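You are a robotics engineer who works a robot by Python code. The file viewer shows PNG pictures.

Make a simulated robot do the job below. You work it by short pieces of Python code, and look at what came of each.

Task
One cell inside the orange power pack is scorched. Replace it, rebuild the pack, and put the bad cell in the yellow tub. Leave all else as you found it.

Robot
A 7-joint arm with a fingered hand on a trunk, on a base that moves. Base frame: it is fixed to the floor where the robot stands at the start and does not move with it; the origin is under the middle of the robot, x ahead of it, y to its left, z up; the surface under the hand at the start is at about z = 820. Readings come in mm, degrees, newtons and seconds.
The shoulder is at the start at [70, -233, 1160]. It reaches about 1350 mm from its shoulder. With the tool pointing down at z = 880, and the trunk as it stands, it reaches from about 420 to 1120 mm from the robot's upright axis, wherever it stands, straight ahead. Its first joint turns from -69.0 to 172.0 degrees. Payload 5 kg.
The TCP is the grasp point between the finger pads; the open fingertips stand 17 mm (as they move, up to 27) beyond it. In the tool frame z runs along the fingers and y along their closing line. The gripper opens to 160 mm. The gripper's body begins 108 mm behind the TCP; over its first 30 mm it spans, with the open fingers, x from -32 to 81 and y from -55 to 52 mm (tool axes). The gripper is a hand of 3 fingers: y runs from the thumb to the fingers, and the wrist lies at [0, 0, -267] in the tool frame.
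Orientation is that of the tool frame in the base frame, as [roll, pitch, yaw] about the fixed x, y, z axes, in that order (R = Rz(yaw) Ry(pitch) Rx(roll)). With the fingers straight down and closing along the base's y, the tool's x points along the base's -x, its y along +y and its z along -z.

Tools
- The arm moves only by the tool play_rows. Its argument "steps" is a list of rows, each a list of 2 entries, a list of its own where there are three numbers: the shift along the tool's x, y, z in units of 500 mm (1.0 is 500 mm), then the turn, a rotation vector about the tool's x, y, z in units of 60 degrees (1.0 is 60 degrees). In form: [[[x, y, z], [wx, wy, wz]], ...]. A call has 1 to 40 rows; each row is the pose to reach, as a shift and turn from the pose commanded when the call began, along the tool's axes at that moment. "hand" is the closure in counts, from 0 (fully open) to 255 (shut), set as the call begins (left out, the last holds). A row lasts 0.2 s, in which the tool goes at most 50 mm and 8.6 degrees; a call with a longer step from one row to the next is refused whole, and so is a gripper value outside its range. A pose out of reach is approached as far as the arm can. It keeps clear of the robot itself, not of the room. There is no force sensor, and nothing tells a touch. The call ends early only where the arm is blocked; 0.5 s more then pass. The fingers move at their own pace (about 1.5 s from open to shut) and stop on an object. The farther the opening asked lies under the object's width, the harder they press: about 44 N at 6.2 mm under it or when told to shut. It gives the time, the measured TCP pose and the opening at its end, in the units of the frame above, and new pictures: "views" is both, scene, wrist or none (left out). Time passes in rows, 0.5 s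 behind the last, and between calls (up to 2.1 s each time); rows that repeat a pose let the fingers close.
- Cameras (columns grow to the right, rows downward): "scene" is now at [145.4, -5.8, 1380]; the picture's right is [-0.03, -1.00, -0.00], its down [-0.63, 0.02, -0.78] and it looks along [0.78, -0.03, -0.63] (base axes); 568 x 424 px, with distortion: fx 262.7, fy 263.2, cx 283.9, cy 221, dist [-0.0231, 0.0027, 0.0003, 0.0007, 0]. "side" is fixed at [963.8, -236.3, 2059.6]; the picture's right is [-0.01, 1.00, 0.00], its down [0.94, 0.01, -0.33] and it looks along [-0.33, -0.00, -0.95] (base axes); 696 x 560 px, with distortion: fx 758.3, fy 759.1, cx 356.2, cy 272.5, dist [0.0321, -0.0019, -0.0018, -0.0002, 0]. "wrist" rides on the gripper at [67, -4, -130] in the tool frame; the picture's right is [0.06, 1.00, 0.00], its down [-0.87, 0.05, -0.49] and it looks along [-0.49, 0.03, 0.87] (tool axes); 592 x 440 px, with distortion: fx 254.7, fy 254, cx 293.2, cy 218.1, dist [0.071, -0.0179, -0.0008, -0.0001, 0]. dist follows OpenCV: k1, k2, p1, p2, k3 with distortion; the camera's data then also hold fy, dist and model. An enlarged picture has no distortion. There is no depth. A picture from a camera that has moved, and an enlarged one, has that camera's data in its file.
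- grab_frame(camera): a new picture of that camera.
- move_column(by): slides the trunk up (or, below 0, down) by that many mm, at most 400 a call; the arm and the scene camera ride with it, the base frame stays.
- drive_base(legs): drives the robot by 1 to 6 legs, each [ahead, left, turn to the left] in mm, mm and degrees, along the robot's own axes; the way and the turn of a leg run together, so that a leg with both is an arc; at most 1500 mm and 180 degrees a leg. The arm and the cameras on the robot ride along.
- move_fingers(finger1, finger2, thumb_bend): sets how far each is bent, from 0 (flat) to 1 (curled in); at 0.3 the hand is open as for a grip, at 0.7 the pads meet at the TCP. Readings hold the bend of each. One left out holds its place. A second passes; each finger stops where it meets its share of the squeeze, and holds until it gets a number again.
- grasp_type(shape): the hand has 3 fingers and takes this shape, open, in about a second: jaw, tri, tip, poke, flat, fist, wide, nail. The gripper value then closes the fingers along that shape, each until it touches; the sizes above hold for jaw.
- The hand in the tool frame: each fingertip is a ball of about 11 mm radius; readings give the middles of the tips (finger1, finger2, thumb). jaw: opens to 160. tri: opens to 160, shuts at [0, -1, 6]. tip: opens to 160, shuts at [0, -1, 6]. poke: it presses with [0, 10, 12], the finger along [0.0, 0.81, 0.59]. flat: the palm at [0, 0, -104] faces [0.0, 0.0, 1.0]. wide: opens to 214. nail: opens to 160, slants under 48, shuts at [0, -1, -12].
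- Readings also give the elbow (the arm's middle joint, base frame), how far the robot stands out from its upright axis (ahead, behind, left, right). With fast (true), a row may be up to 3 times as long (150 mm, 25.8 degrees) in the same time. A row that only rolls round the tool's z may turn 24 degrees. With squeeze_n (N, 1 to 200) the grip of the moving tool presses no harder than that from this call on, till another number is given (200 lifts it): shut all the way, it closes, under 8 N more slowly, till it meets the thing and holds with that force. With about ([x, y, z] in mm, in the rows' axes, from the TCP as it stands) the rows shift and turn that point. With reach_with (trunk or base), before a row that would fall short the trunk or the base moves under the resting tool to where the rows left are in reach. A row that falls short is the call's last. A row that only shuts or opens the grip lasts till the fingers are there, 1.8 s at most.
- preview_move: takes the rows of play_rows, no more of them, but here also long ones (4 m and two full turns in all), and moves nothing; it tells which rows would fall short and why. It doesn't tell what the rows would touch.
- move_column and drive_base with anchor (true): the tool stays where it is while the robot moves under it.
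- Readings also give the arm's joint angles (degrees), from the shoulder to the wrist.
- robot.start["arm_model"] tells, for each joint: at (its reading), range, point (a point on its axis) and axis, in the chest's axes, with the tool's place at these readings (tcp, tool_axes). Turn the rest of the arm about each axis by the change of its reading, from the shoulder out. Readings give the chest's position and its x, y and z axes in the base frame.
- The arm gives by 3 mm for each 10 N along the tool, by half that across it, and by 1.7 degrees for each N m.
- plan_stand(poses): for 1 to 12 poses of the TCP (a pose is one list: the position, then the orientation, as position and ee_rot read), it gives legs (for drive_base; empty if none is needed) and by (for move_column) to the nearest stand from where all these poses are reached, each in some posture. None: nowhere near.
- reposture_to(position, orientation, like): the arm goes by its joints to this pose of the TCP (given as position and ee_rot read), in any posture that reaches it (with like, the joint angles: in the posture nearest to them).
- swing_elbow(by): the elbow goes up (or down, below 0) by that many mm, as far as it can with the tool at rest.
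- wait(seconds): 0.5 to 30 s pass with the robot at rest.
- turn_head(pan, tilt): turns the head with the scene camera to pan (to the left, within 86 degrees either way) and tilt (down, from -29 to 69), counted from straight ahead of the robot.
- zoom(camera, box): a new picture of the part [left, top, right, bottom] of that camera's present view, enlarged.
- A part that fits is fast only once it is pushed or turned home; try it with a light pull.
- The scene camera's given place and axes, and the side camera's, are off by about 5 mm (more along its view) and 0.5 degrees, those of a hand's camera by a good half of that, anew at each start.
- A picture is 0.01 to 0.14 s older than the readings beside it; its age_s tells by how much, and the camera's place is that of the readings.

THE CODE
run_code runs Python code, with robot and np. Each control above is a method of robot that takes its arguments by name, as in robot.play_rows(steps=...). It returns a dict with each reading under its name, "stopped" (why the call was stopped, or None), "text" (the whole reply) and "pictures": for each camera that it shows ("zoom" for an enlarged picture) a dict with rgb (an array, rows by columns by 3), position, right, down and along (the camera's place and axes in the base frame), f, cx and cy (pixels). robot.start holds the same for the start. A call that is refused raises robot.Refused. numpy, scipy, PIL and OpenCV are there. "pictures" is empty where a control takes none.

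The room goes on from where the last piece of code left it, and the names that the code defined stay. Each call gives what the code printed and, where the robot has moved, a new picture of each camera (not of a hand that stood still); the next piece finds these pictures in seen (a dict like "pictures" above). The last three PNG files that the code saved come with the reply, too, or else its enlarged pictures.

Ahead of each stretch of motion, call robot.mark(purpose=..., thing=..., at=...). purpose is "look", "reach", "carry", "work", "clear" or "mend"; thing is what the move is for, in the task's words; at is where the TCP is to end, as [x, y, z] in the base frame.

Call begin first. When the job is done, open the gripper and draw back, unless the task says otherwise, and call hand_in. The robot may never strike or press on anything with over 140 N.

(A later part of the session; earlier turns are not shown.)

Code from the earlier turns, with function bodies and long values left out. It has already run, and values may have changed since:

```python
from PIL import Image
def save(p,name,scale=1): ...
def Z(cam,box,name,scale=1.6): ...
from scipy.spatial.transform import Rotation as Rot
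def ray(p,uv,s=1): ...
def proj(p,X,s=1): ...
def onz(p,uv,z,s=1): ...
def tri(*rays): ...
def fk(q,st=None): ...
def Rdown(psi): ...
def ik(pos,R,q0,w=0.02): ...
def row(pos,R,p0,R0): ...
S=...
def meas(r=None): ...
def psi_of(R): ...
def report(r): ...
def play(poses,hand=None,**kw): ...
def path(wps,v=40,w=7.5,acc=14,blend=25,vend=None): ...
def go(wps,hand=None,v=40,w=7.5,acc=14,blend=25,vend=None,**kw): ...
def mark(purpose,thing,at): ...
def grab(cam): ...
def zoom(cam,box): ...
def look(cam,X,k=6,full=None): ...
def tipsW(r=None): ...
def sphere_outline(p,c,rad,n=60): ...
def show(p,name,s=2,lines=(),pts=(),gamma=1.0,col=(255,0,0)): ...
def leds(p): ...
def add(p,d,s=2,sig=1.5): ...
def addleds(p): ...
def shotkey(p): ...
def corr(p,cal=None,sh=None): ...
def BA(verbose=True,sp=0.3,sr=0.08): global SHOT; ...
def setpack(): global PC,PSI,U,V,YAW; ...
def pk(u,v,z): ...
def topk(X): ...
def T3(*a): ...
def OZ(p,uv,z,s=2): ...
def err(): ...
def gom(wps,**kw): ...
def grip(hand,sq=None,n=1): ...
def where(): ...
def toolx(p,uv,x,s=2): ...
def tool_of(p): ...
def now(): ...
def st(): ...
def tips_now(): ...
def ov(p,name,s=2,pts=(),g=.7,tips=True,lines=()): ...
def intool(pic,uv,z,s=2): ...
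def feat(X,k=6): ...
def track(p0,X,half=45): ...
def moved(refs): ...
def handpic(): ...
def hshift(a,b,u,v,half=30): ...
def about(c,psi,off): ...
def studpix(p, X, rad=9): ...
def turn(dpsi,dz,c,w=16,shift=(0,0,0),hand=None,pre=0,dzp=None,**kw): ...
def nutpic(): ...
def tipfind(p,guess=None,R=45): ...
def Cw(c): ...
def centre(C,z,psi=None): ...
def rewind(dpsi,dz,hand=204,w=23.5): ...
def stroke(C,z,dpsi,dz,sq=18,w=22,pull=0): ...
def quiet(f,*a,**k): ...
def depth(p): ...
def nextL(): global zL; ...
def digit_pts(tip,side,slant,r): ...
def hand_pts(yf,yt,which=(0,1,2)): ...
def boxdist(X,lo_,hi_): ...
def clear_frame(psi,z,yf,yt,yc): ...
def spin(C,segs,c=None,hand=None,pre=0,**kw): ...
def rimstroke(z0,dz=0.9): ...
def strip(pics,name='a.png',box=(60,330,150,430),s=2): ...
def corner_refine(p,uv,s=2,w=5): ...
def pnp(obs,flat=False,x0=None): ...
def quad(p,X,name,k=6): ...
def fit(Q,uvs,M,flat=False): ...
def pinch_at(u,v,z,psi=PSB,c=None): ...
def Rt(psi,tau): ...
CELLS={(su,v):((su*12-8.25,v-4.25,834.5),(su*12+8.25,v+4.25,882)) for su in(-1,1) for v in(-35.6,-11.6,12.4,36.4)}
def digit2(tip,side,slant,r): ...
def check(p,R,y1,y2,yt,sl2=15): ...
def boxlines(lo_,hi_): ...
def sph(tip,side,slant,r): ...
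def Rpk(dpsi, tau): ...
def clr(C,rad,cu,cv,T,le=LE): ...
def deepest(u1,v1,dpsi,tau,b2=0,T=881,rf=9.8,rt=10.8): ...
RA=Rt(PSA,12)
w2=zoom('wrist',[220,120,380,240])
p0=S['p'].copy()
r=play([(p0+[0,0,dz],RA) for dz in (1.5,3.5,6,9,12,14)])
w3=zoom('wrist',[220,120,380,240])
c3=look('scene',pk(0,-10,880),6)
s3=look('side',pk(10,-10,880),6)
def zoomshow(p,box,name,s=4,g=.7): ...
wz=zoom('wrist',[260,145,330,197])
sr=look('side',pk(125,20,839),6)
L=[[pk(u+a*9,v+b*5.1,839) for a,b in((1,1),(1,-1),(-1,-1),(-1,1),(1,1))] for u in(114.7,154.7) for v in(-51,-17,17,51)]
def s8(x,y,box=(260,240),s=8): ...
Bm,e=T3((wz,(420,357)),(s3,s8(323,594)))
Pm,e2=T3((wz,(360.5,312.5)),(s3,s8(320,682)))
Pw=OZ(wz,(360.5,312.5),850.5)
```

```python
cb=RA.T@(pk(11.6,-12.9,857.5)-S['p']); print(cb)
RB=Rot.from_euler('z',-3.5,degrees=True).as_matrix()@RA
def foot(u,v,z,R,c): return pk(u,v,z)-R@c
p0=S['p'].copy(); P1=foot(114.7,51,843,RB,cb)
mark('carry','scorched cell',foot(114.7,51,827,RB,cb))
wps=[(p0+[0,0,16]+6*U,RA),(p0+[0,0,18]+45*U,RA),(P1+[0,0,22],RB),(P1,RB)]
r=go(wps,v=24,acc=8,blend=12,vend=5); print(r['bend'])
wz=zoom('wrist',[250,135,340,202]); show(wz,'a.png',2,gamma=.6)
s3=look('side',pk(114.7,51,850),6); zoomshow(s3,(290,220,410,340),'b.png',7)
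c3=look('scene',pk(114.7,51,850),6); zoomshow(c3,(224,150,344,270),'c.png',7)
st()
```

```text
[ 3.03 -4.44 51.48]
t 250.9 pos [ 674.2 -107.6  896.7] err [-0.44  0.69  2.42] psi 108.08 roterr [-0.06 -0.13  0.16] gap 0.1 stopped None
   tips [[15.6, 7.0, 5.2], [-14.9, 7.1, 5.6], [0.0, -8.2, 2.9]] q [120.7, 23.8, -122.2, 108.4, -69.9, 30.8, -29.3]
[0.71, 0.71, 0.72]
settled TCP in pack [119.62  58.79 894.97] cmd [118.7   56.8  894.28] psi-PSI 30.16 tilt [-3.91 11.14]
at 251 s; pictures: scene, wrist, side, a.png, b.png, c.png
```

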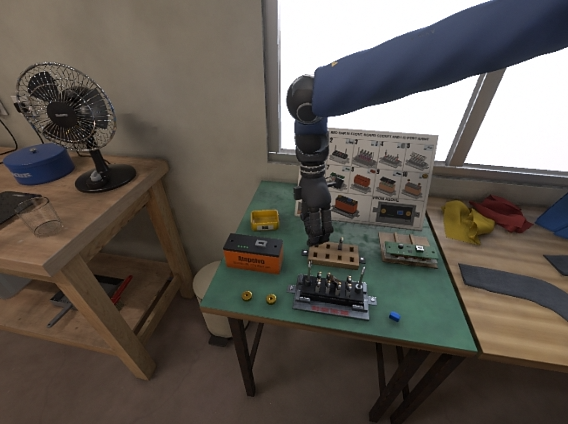

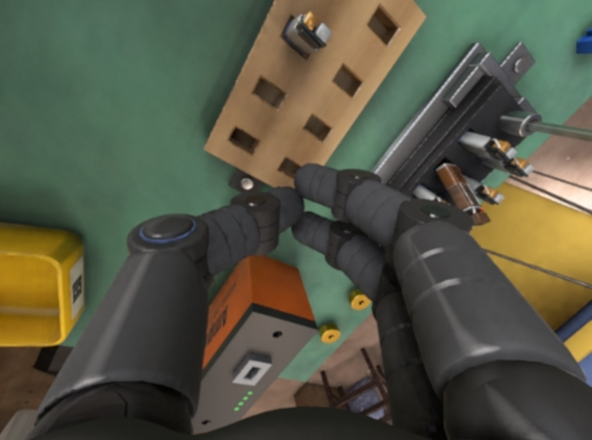

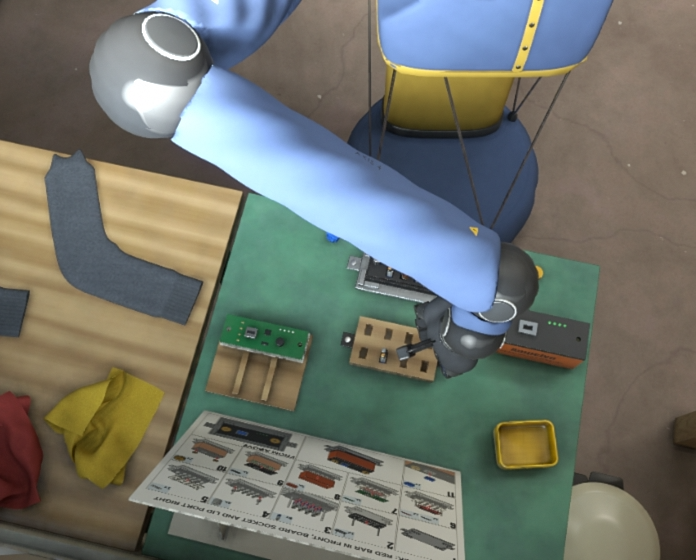

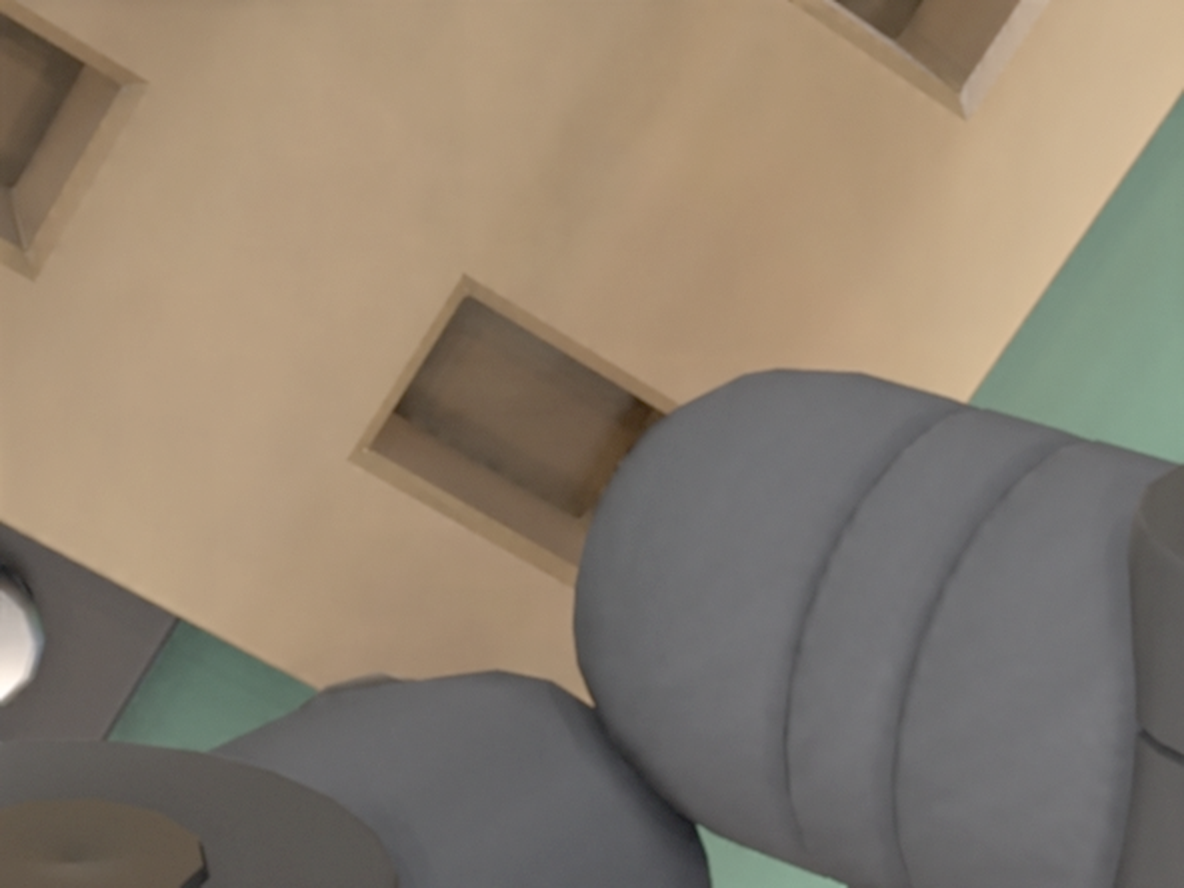

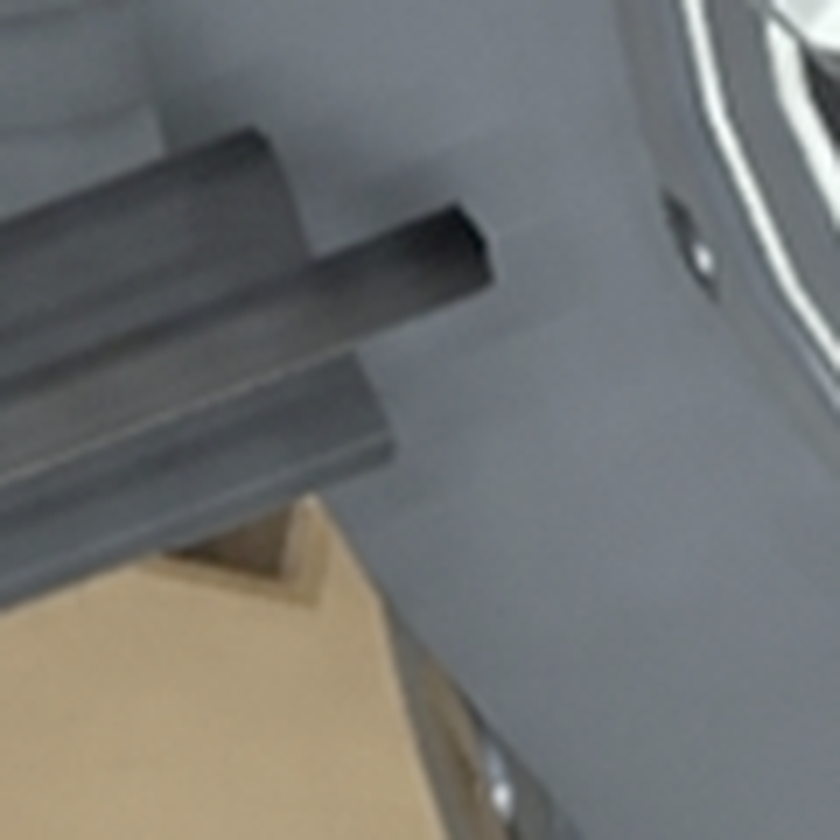

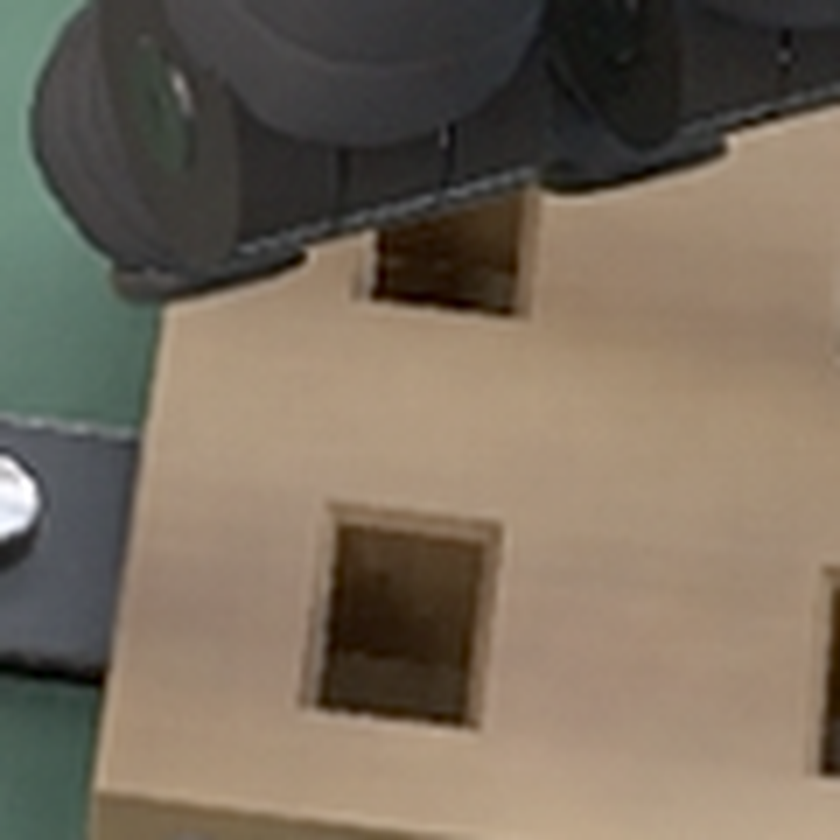

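```python
wz=zoom('wrist',[400,110,540,240]); show(wz,'a.png',2,gamma=.6)
c3=look('scene',pk(5,0,875),6); show(c3,'b.png',2,gamma=.7)
s3=look('side',pk(15,0,865),6); show(s3,'c.png',1.5,gamma=.7)
```

```text
at 251 s; pictures: a.png, b.png, c.png
```

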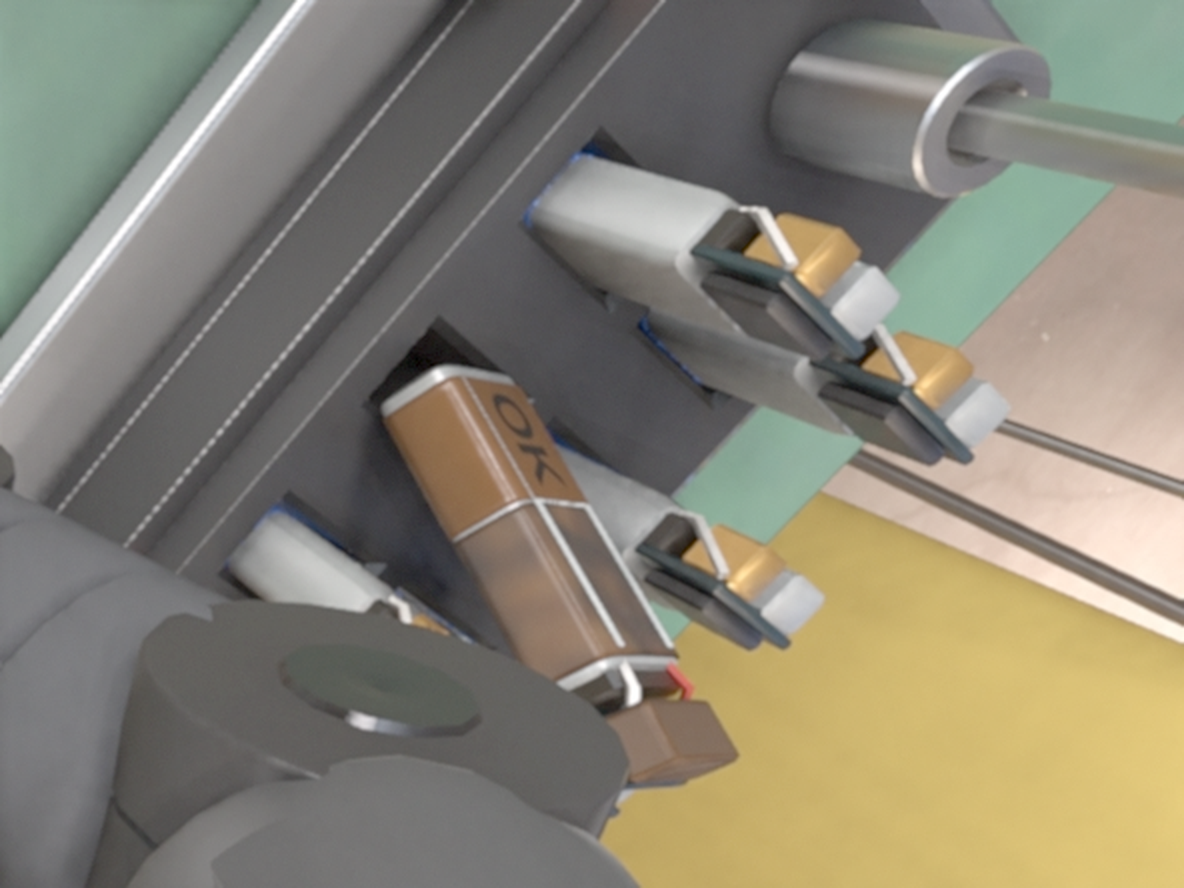

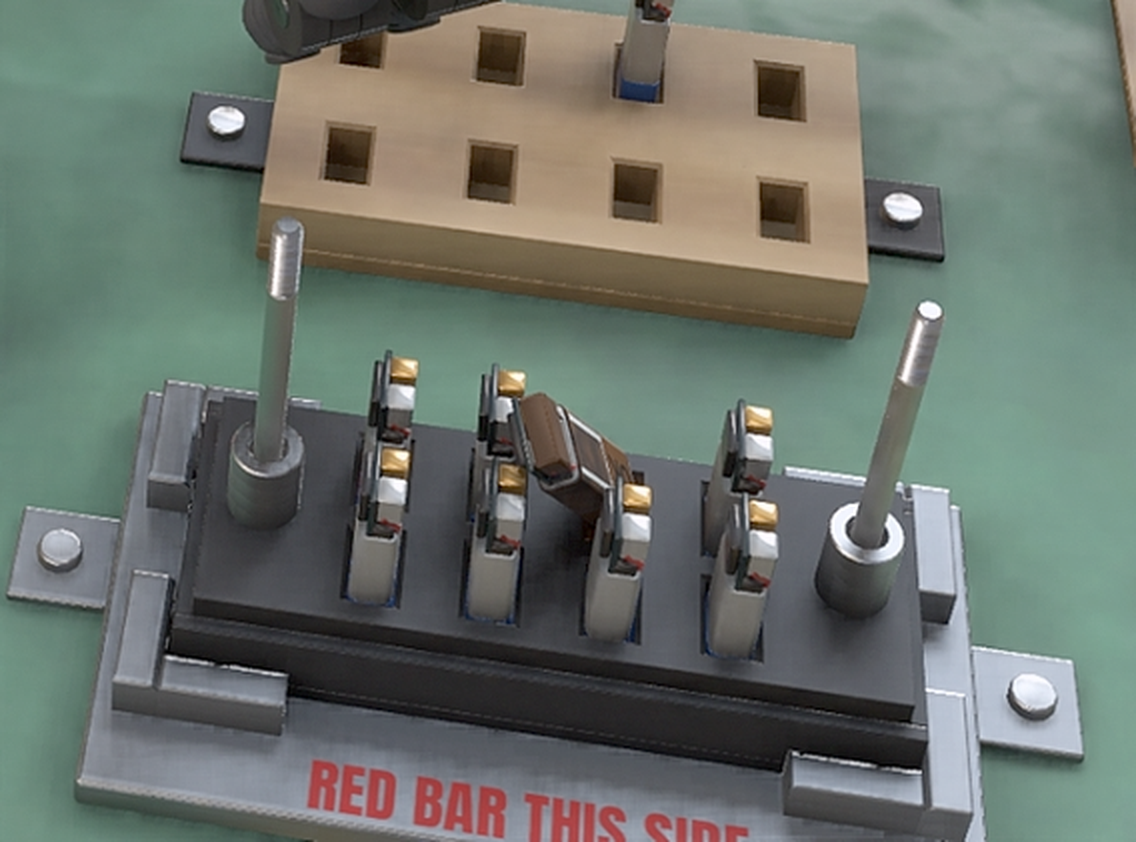

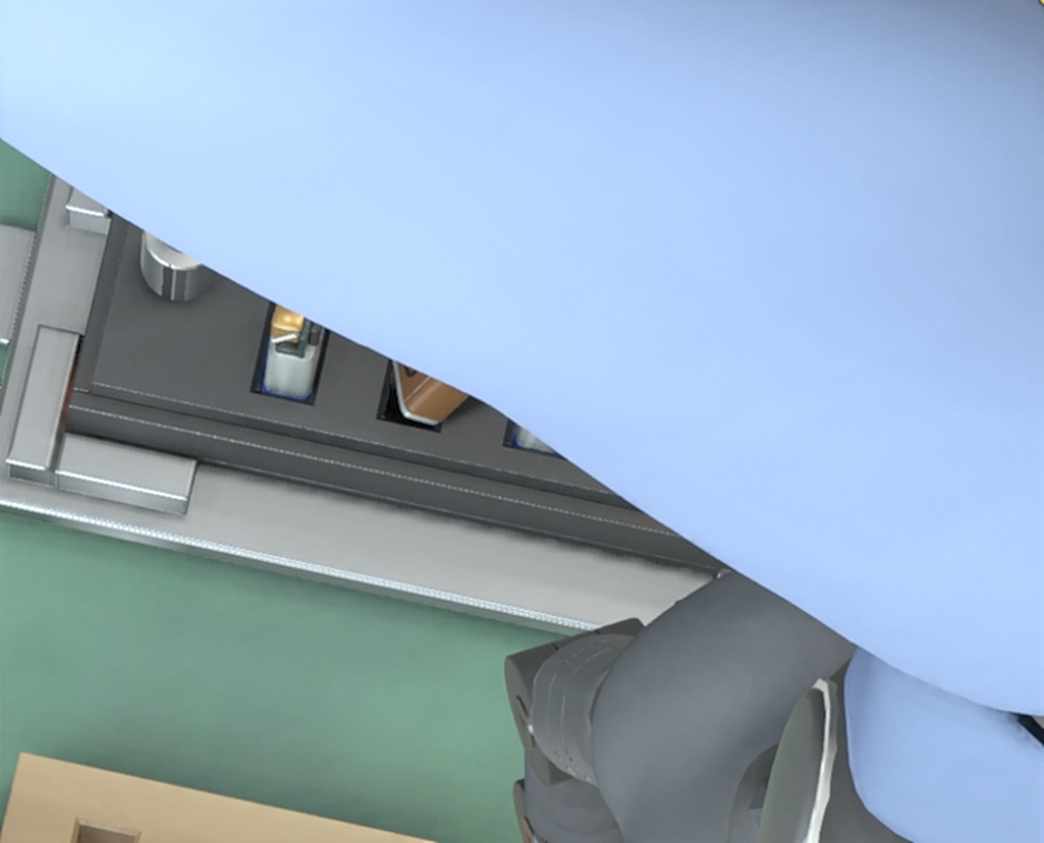

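```python
zoomshow(c3,(240,180,340,280),'b.png',8)
wz=zoom('wrist',[425,145,515,235]); show(wz,'a.png',2,gamma=.6); print(wz['rgb'].shape)
```

```text
(444, 592, 3)
at 251 s; pictures: b.png, a.png
```

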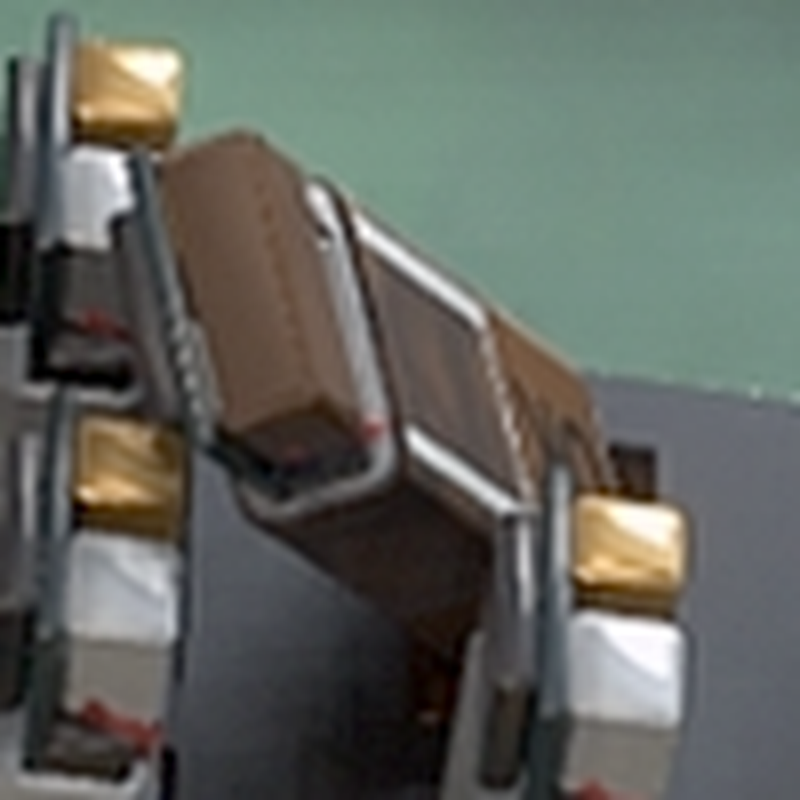

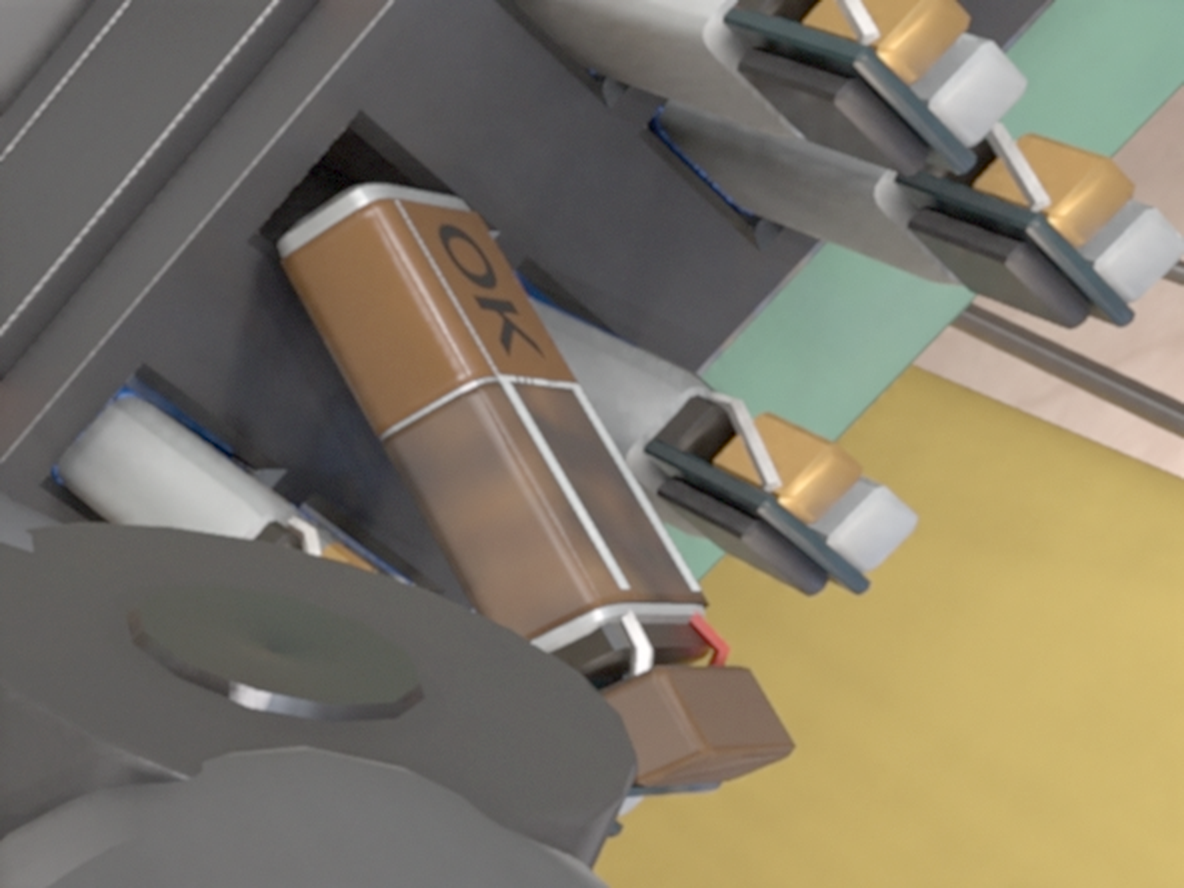

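```python
b=(240,180)
pairs={'lab far bot':((502,376),(486,318)),'lab near bot':((577,386),(523,513)),'lab far top':((625,588),(355,216)),'lab near top':((697,590),(408,436)),
 'tape near top R':((794,746),(322,402)),'tape far top R':((700,752),(245,133)),'red elbow':((727,652),(374,430)),'gold near cell top near R':((862,470),(685,590))}
PT={}
for k,(a,c) in pairs.items():
    X,e=T3((wz,a),(c3,s8(*c,box=b))); PT[k]=X; print(k,X,e)
ax=(PT['lab far top']+PT['lab near top']-PT['lab far bot']-PT['lab near bot']); ax/=np.linalg.norm(ax)
wd=(PT['lab far top']+PT['lab far bot']-PT['lab near top']-PT['lab near bot']); wd-=ax*(wd@ax); wd/=np.linalg.norm(wd)
nm=np.cross(ax,wd); print('axis',ax,'width dir',wd,'normal(+v side)',nm)
print('pocket corner',OZ(wz,(361,110),850.5),OZ(wz,(249,240),850.5))
```

```text
lab far bot [ 12.02  -7.45 870.69] [0.13, 0.13]
lab near bot [  2.21 -10.31 867.88] [0.28, 0.28]
lab far top [  4.98   0.55 885.42] [0.03, 0.03]
lab near top [ -5.51  -2.84 881.88] [0.0, 0.0]
tape near top R [-12.16   2.38 891.57] [0.13, 0.13]
tape far top R [  0.63   6.99 895.54] [0.06, 0.06]
red elbow [ -8.24  -0.63 885.26] [0.24, 0.24]
gold near cell top near R [-11.39 -16.5  880.37] [0.17, 0.17]
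axis [-0.41  0.43  0.8 ] width dir [0.91 0.29 0.31] normal(+v side) [-0.1   0.85 -0.51]
pocket corner [ 20.59 -18.75 850.5 ] [ 20.61  -6.53 850.5 ]
at 251 s; pictures: none, as the robot has not moved
```

```python
M3=np.array([U,V,[0,0,1.]])   # world->pack axes
ctop=(PT['tape near top R']+PT['tape far top R'])/2+3.7*nm; print(ctop)
def frame_from(e_tool,e_world,z_world):
    def fr(e,z): e=e/np.linalg.norm(e); z=z-e*(z@e); z/=np.linalg.norm(z); return np.array([e,z,np.cross(e,z)]).T
    return fr(np.array(e_world,float),np.array(z_world,float))@fr(np.array(e_tool,float),np.array([0,0,1.])).T
up=np.array([0,0,1.])-wd*wd[2]; up/=np.linalg.norm(up)
zdir=-(up+ax)/np.linalg.norm(up+ax)
F2=np.array([-15,17.5,6.]); et=np.array([15,-33.9,-1.])
RG=M3.T@frame_from(et,wd,zdir)
print('psi-PSI',psi_of(RG)-PSI,'tool z in pack',M3@RG[:,2])
A=np.array([0,-0.4,883.2]); A[0]=ctop[0]+(-(8.25+9.8+0.8)-(A-ctop)[1:]@wd[1:])/wd[0]; print('A',A,(A-ctop)@ax,(A-ctop)@nm)
pG=pk(*A)-RG@F2
SH=np.array([-1,-.9,0])
def check2(p,R,y1,y2,yt):
    D={'f1':digit2((15,y1,6),1,38,10.3),'f2':digit2((-15,y2,6),1,44,10.3),'th':digit2((0,yt,5),-1,27,11)}
    for n,d in D.items():
        res={k:float(round(min(boxdist(p+R@c,b[0]+SH,b[1]+SH)-r for c,r in d),1)) for k,b in CELLS.items() if k!=(1,-11.6)}
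        st_={sv:float(round(min(boxdist(p+R@c,(0,sv,850),(0,sv,935.6))-r-3 for c,r in d),1)) for sv in(-60,60)}
        tg=min(np.linalg.norm(np.maximum([abs((topk(p+R@c)-ctop)@wd)-8.25,abs((topk(p+R@c)-ctop)@nm)-4.25,(topk(p+R@c)-ctop)@ax],0))-r for c,r in d)
        print(n,topk(p+R@d[0][0]),{k:v for k,v in res.items() if v<5},st_,'target %.1f'%tg)
ap=M3.T@np.array([-0.45,0,0.89])
for s_ in (0,6,12,22): print(s_); check2(pG+s_*ap,RG,33,17.5,-24)
check2(pG,RG,33,17.5,-17.2)
p0=S['p'].copy()
wps=[(p0+[0,0,65]-20*U-15*V,S['R']),(pG+22*ap+[0,0,52],RG),(pG+22*ap,RG)]
ps=path(wps,36,7.5); print(len(ps))
for p_,R_ in ps:
    d=digit2((15,20,6),1,43,10.3)+digit2((-15,20,6),1,43,10.3)+digit2((0,-21,5),-1,27,11)
    print(topk(p_),[float(round(min(boxdist(p_+R_@c,(0,sv,850),(0,sv,935.6))-r-3 for c,r in d),1)) for sv in(-60,60)],round(min((p_+R_@c)[2]-r for c,r in d),1))
print(robot.preview_move(steps=[row(p_,R_,S['p'],S['R']) for p_,R_ in ps+[(pG,RG)]])['text'])
```

```text
[ -6.15   7.84 891.66]
psi-PSI 40.659392389197635 tool z in pack [ 0.34 -0.18 -0.92]
A [-21.43  -0.4  883.2 ] -4.051770690164829 -1.1199997020628578
0
f1 [-16.07 -32.66 891.62] {(-1, -35.6): -3.4} {-60: 18.4, 60: 80.7} target 21.6
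f2 [-21.43  -0.4  883.2 ] {(-1, -11.6): -2.4, (-1, 12.4): -2.6} {-60: 50.0, 60: 50.8} target 0.3
th [ 17.85  15.38 895.72] {(1, 12.4): 2.7} {-60: 63.5, 60: 13.0} target 5.9
6
f1 [-18.77 -32.66 896.96] {(-1, -35.6): 0.1} {-60: 19.8, 60: 81.2} target 24.1
f2 [-24.13  -0.4  888.54] {(-1, -11.6): -0.8, (-1, 12.4): 0.2} {-60: 51.0, 60: 51.7} target 1.2
th [ 15.15  15.38 901.06] {} {-60: 62.9, 60: 13.5} target 5.3
12
f1 [-21.47 -32.66 902.3 ] {} {-60: 21.3, 60: 81.8} target 26.7
f2 [-26.83  -0.4  893.88] {(-1, -11.6): 1.4, (-1, 12.4): 4.9} {-60: 52.1, 60: 52.8} target 3.8
th [ 12.45  15.38 906.4 ] {} {-60: 62.4, 60: 13.9} target 6.0
22
f1 [-25.97 -32.66 911.2 ] {} {-60: 24.2, 60: 82.9} target 31.5
f2 [-31.33  -0.4  902.78] {} {-60: 54.0, 60: 54.7} target 11.3
th [  7.95  15.38 915.3 ] {} {-60: 61.8, 60: 15.9} target 10.8
f1 [-16.07 -32.66 891.62] {(-1, -35.6): -3.4} {-60: 18.4, 60: 80.7} target 21.6
f2 [-21.43  -0.4  883.2 ] {(-1, -11.6): -2.4, (-1, 12.4): -2.6} {-60: 50.0, 60: 50.8} target 0.3
th [ 12.75  11.   894.7 ] {(1, 12.4): -1.1} {-60: 58.1, 60: 13.0} target -0.3
10
[116.31  55.01 902.04] [106.5, 61.4] 878.5
[110.13  50.38 922.11] [102.8, 58.6] 898.6
[ 98.01  42.49 951.45] [95.0, 58.2] 927.9
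[ 75.88  33.34 961.15] [77.3, 47.0] 939.1
[ 50.66  23.99 963.21] [58.1, 35.3] 941.4
[ 25.44  14.63 965.27] [45.6, 37.0] 940.4
[  0.79   5.49 966.5 ] [34.2, 40.2] 939.0
[-11.69   0.86 946.12] [26.6, 31.8] 917.5
[-11.77   0.84 924.62] [25.9, 20.2] 896.0
[-11.77   0.84 916.31] [25.9, 16.4] 887.7
every row is in reach
fingertips at the last pose, as now bent (base frame): [[546.0, -154.0, 897.0], [535.0, -128.0, 886.0], [553.0, -133.0, 896.0]]
at 251 s; pictures: scene, wrist, side
```

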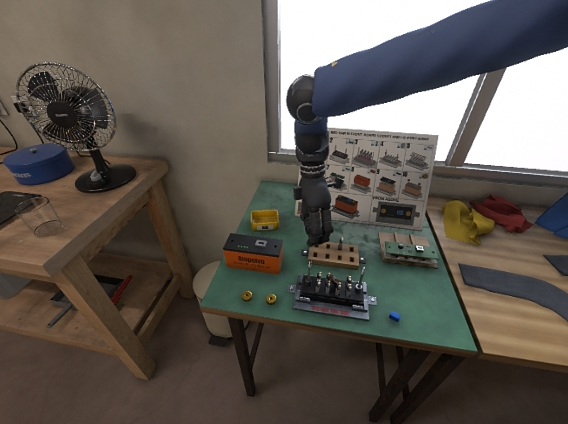

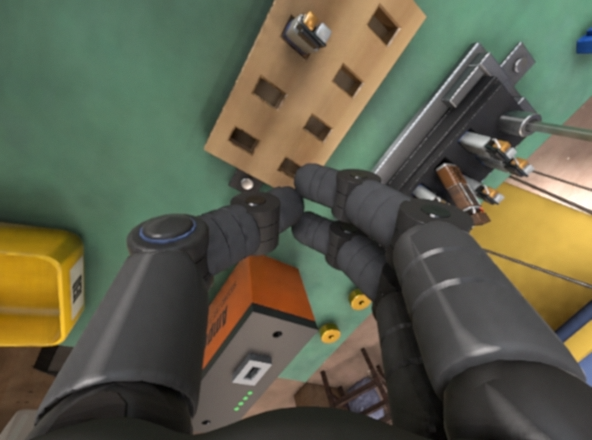

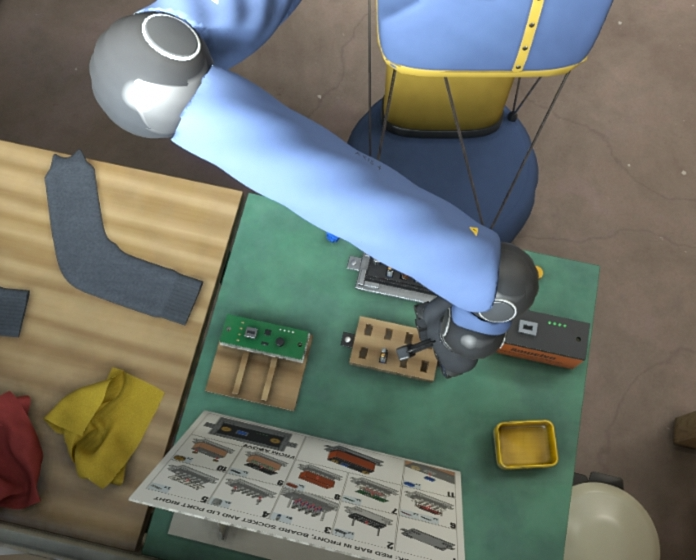

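```python
def parts(p,R,tip,side,slant,r):
    d=digit_pts(tip,side,slant,r); out={}
    for nme,sub in (('ball',d[:1]),('link',d[1:6]),('nail',d[6:])):
        res={k:float(round(min(boxdist(p+R@c,b[0]+SH,b[1]+SH)-q for c,q in sub),1)) for k,b in CELLS.items() if k!=(1,-11.6)}
        out[nme]={k:v for k,v in res.items() if v<2}
    return out
for sx in (15,-15):
  for f in (0.3,0.5,0.7):
    zd=-((1-f)*up+f*ax); Fx=np.array([sx,17.5,6.]); R_=M3.T@frame_from([-sx,-33.9,-1],wd,zd); p_=pk(*A)-R_@Fx
    print('finger x',sx,'roll frac',f,'dpsi %.1f'%(psi_of(R_)-PSI))
    for s_ in (0,4,8,12): print('   ',s_,parts(p_+s_*ap,R_,Fx,1,44,9.8))
    print('    other',topk(p_+R_@np.array([-sx,42,6])),parts(p_,R_,(-sx,42,6),1,34,10.3),'thumb',parts(p_,R_,(0,-17,5),-1,27,10.8))
```

```text
finger x 15 roll frac 0.3 dpsi -7.2
    0 {'ball': {(-1, -11.6): -1.9, (-1, 12.4): -2.1}, 'link': {(-1, -11.6): 0.5, (-1, 12.4): -0.8}, 'nail': {(-1, -11.6): 0.7, (-1, 12.4): 1.8}}
    4 {'ball': {(-1, -11.6): -0.4, (-1, 12.4): -0.6}, 'link': {}, 'nail': {(-1, -11.6): 0.7, (-1, 12.4): 1.9}}
    8 {'ball': {}, 'link': {}, 'nail': {(-1, -11.6): 0.7}}
    12 {'ball': {}, 'link': {}, 'nail': {(-1, -11.6): 1.7}}
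    other [-40.35  32.23 874.37] {'ball': {}, 'link': {}, 'nail': {}} thumb {'ball': {}, 'link': {}, 'nail': {(1, 12.4): 1.5}}
finger x 15 roll frac 0.5 dpsi -7.2
    0 {'ball': {(-1, -11.6): -1.9, (-1, 12.4): -2.1}, 'link': {(-1, -11.6): 0.7, (-1, 12.4): -1.1}, 'nail': {(-1, -11.6): -0.6}}
    4 {'ball': {(-1, -11.6): -0.4, (-1, 12.4): -0.6}, 'link': {(-1, 12.4): 1.6}, 'nail': {(-1, -11.6): -0.6}}
    8 {'ball': {}, 'link': {}, 'nail': {(-1, -11.6): -0.6}}
    12 {'ball': {}, 'link': {}, 'nail': {(-1, -11.6): 1.2}}
    other [-38.82  31.73 870.34] {'ball': {}, 'link': {}, 'nail': {}} thumb {'ball': {}, 'link': {}, 'nail': {}}
finger x 15 roll frac 0.7 dpsi -6.8
    0 {'ball': {(-1, -11.6): -1.9, (-1, 12.4): -2.1}, 'link': {(-1, -11.6): 1.0, (-1, 12.4): -1.5}, 'nail': {(-1, -11.6): -1.8}}
    4 {'ball': {(-1, -11.6): -0.4, (-1, 12.4): -0.6}, 'link': {(-1, 12.4): 1.3}, 'nail': {(-1, -11.6): -1.8}}
    8 {'ball': {}, 'link': {}, 'nail': {(-1, -11.6): -1.2}}
    12 {'ball': {}, 'link': {}, 'nail': {(-1, -11.6): 1.7}}
    other [-37.19  30.76 866.44] {'ball': {}, 'link': {}, 'nail': {}} thumb {'ball': {}, 'link': {}, 'nail': {}}
finger x -15 roll frac 0.3 dpsi 41.7
    0 {'ball': {(-1, -11.6): -1.9, (-1, 12.4): -2.1}, 'link': {(-1, -11.6): -1.8, (-1, 12.4): 1.3}, 'nail': {(-1, -11.6): -1.1}}
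    4 {'ball': {(-1, -11.6): -0.4, (-1, 12.4): -0.6}, 'link': {(-1, -11.6): 1.3}, 'nail': {(-1, -11.6): -0.5}}
    8 {'ball': {}, 'link': {}, 'nail': {(-1, -11.6): 0.5}}
    12 {'ball': {}, 'link': {}, 'nail': {}}
    other [-21.28 -39.01 886.25] {'ball': {(-1, -35.6): -6.1}, 'link': {(-1, -35.6): -2.0}, 'nail': {(-1, -35.6): -0.7}} thumb {'ball': {(1, 12.4): 1.9}, 'link': {}, 'nail': {(1, 12.4): -0.3}}
finger x -15 roll frac 0.5 dpsi 40.7
    0 {'ball': {(-1, -11.6): -1.9, (-1, 12.4): -2.1}, 'link': {(-1, -11.6): -1.3, (-1, 12.4): 1.0}, 'nail': {(-1, -11.6): -1.8}}
    4 {'ball': {(-1, -11.6): -0.4, (-1, 12.4): -0.6}, 'link': {(-1, -11.6): 1.6}, 'nail': {(-1, -11.6): -0.5}}
    8 {'ball': {}, 'link': {}, 'nail': {(-1, -11.6): 0.1}}
    12 {'ball': {}, 'link': {}, 'nail': {(-1, -11.6): 1.9}}
    other [-22.82 -38.46 890.27] {'ball': {(-1, -35.6): -1.9}, 'link': {}, 'nail': {(-1, -35.6): 0.1}} thumb {'ball': {(1, 12.4): 1.9}, 'link': {}, 'nail': {(1, 12.4): -1.1}}
finger x -15 roll frac 0.7 dpsi 39.4
    0 {'ball': {(-1, -11.6): -1.9, (-1, 12.4): -2.1}, 'link': {(-1, -11.6): -1.0, (-1, 12.4): 0.7}, 'nail': {(-1, -11.6): -2.1}}
    4 {'ball': {(-1, -11.6): -0.4, (-1, 12.4): -0.6}, 'link': {(-1, -11.6): 1.9}, 'nail': {(-1, -11.6): -1.3}}
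    8 {'ball': {}, 'link': {}, 'nail': {(-1, -11.6): -0.4}}
    12 {'ball': {}, 'link': {}, 'nail': {}}
    other [-24.47 -37.43 894.15] {'ball': {}, 'link': {}, 'nail': {(-1, -35.6): 0.7}} thumb {'ball': {(1, 12.4): 1.8}, 'link': {}, 'nail': {(1, 12.4): -1.3}}
at 251 s; pictures: none, as the robot has not moved
```

```python
F1g=np.array([15,17.5,6.])
RG=M3.T@frame_from([-15,-33.9,-1],wd,-(0.68*up+0.32*ax)); pG=pk(*A)-RG@F1g
offg=pk(0.3,-1.5,0)-pk(0,0,0)+[0,0,-0.6]
p0=S['p'].copy(); H=pG+offg+26*ap
wps=[(p0+[0,0,62]-20*U-18*V,Rot.from_matrix(S['R']@Rot.from_rotvec(0.2*Rot.from_matrix(S['R'].T@RG).as_rotvec()).as_matrix()).as_matrix()),(H+[0,0,46],RG),(H,RG)]
ps=path(wps,36,7.5); print(len(ps))
m=[]
for p_,R_ in ps:
    d=digit2((15,20,6),1,43,10.3)+digit2((-15,20,6),1,43,10.3)+digit2((0,-21,5),-1,27,11)
    m.append(min(boxdist(p_+R_@c,(0,sv,850),(0,sv,935.6))-r-3 for c,r in d for sv in(-60,60)))
print(np.round(m,1),min((H+RG@c)[2]-r for c,r in d))
print(robot.preview_move(steps=[row(p_,R_,S['p'],S['R']) for p_,R_ in ps+[(pG,RG)]])['text'])
mark('mend','scorched cell',pG)
if min(m)>8:
    r=go(wps,hand=226,v=36,w=7.5,squeeze_n=12)
    r=robot.move_fingers(finger1=0.668,finger2=0.55,thumb_bend=0.642); report(r)
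    st()
    w=zoom('wrist',[220,110,380,230]); ov(w,'a.png',2)
    c=look('scene',pk(0,0,885),6); ov(c,'b.png',2)
    s=look('side',pk(0,0,885),6); ov(s,'c.png',1.5)
```

```text
11
[60.7 56.8 53.  41.3 28.4 19.3 16.9 25.1 30.8 31.2 31.2] 890.1953890613701
every row is in reach
fingertips at the last pose, as now bent (base frame): [[535.0, -137.0, 888.0], [545.0, -108.0, 887.0], [553.0, -127.0, 895.0]]
t 253.5 pos [ 531.9 -123.9  916.9] err [-1.31  0.63  0.41] psi 70.87 roterr [ 0.08 -0.29  0.23] gap 19.1 stopped None
   tips [[15.3, 20.0, 6.4], [-13.9, 18.3, 6.5], [-0.1, -21.0, 4.7]] q [131.2, 22.2, -119.5, 144.2, -68.5, 1.2, 44.0]
t 254.7 pos [ 532.2 -123.8  916.9] err [-1.01  0.73  0.41] psi 70.73 roterr [ 0.2  -0.23  0.13] gap 30.8 stopped None
   tips [[14.2, 18.1, 5.2], [-15.4, 37.6, 5.7], [0.1, -23.8, 5.4]] q [131.2, 22.2, -119.5, 144.2, -68.5, 1.2, 43.9]
settled TCP in pack [-18.06  11.59 915.96] cmd [-16.22  11.36 916.49] psi-PSI -7.05 tilt [ -8.54 -17.34]
at 255 s; pictures: scene, wrist, side, a.png, b.png, c.png
```

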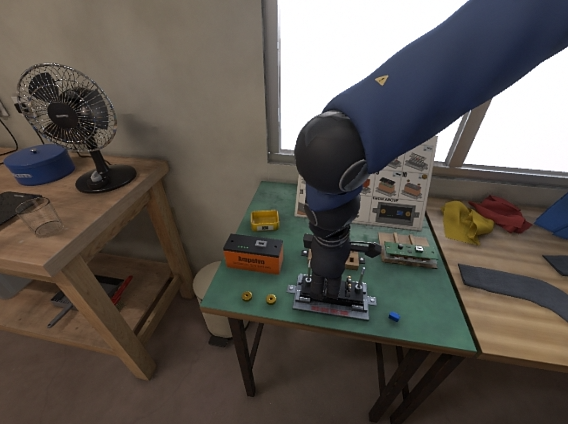

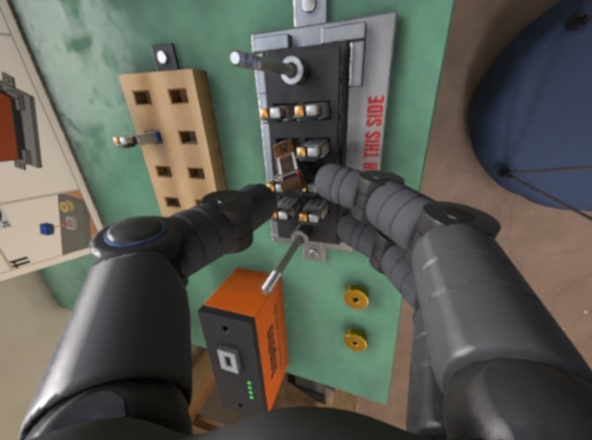

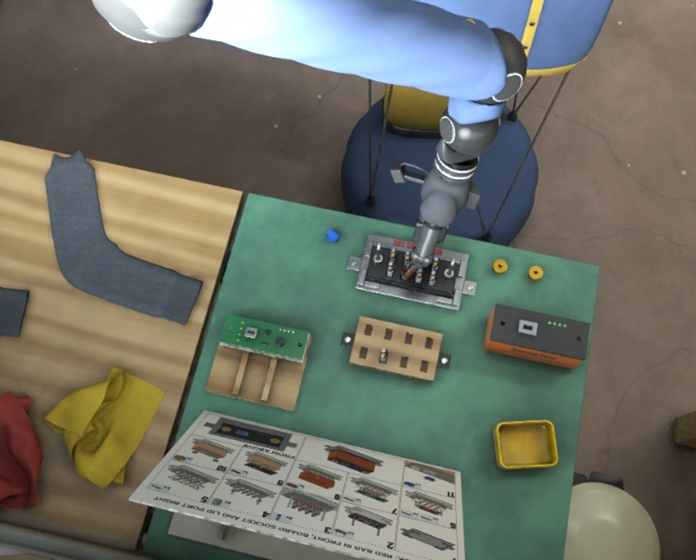

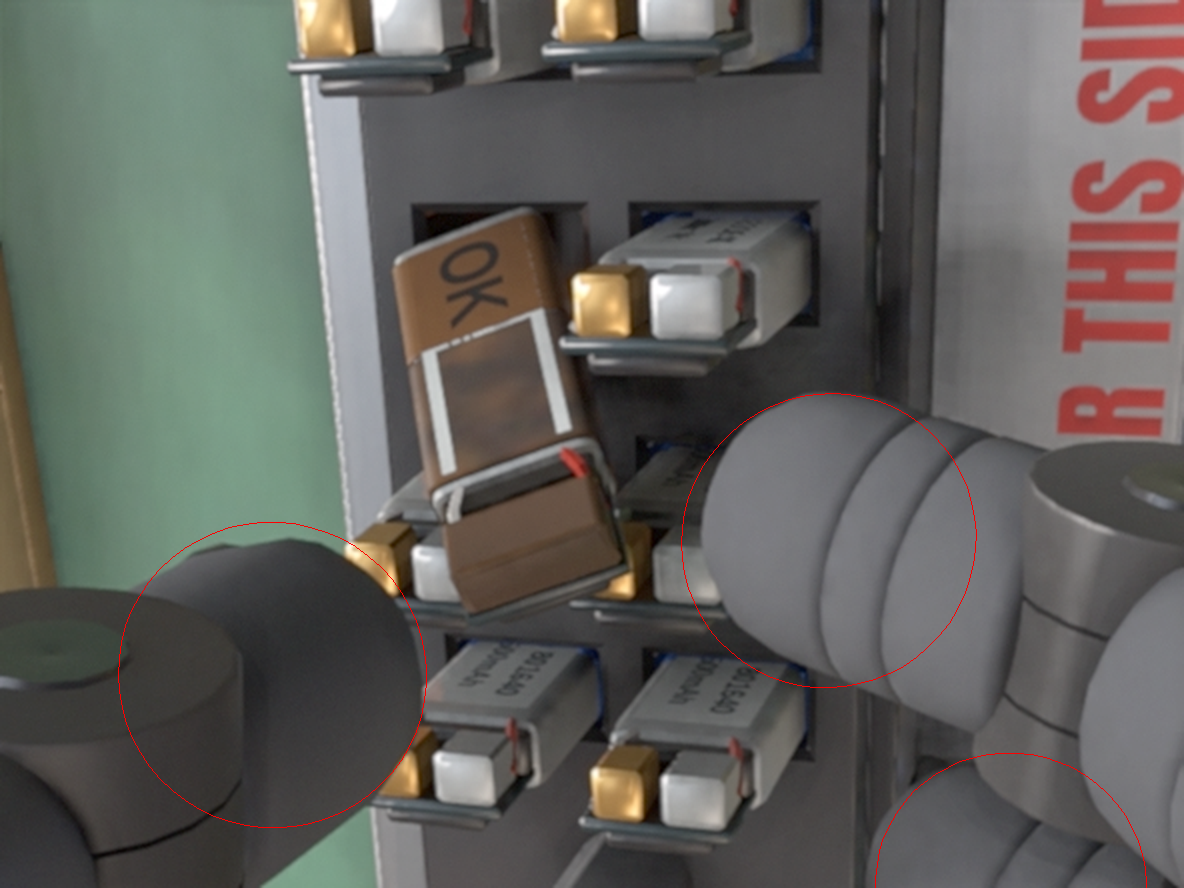

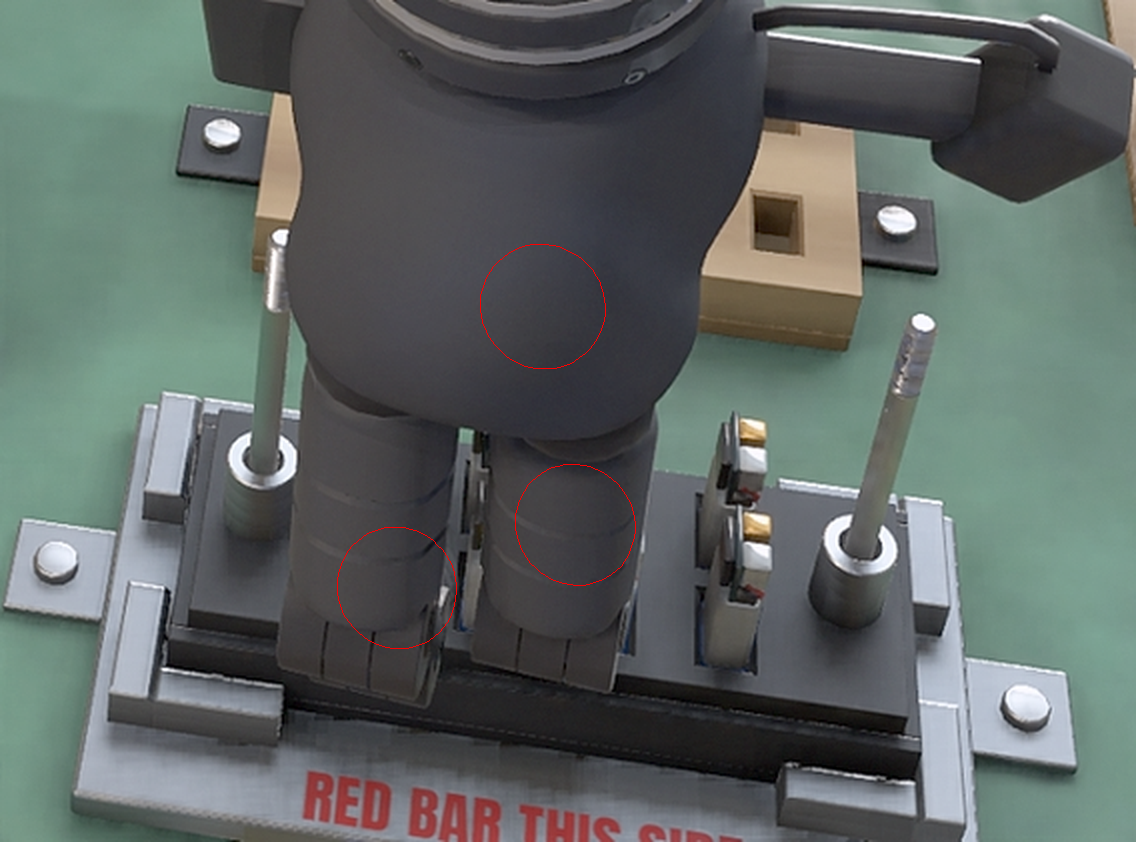

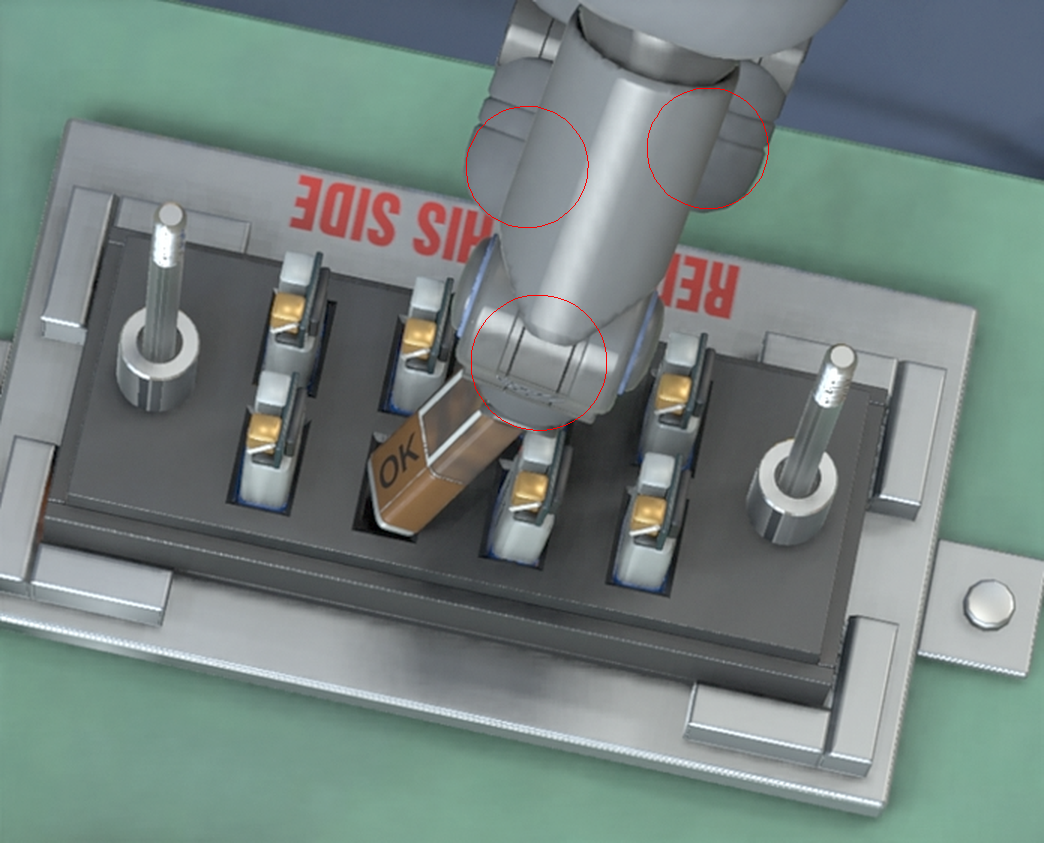

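```python
D=[]
for k,uv in {'lab far bot':(421,353),'lab near bot':(543,308),'lab far top':(448,473),'lab near top':(565,431),'red elbow':(583,472)}.items():
    d_=OZ(w,uv,PT[k][2])-PT[k]; D.append(d_); print(k,d_)
print(OZ(w,(411,204),850.5),OZ(w,(821,200),850.5),OZ(w,(818,326),850.5),OZ(w,(629,201),850.5))
print('tri with side',[T3((w,a),(s,((b[0]+.5)*2/1.5-.5,(b[1]+.5)*2/1.5-.5))) for a,b in [((421,353),(428,459)),((543,308),(420,412))]])
print('heads', OZ(w,(565,345),882.5),OZ(w,(730,350),882.5),OZ(w,(577,605),882.5), OZ(w,(690,278),882.5),OZ(w,(690,545),882.5))
print([topk(t) for t in tips_now()], topk(pG+26*ap+RG@F1g))
```

```text
lab far bot [0.09 0.62 0.  ]
lab near bot [-2.02 -0.46  0.  ]
lab far top [-1.03  0.34  0.  ]
lab near top [-0.86  0.38  0.  ]
red elbow [-0.83  0.96  0.  ]
[ 20.69 -18.15 850.5 ] [-23.25 -18.24 850.5 ] [-23.05  -5.95 850.5 ] [ -3.47 -18.29 850.5 ]
tri with side [(array([ 11.55,  -7.16, 872.  ]), [0.06, 0.06]), (array([  0.82, -10.44, 866.11]), [0.01, 0.01])]
heads [ -6.97 -10.36 882.5 ] [-22.   -10.19 882.5 ] [ -6.95  13.95 882.5 ] [-18.56 -16.25 882.5 ] [-18.08   7.5  882.5 ]
[array([-35.29,  -0.79, 905.67]), array([-49.37,  30.73, 897.61]), array([  5.97,   8.29, 918.69])] [-33.13  -0.4  906.34]
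at 255 s; pictures: none, as the robot has not moved
```

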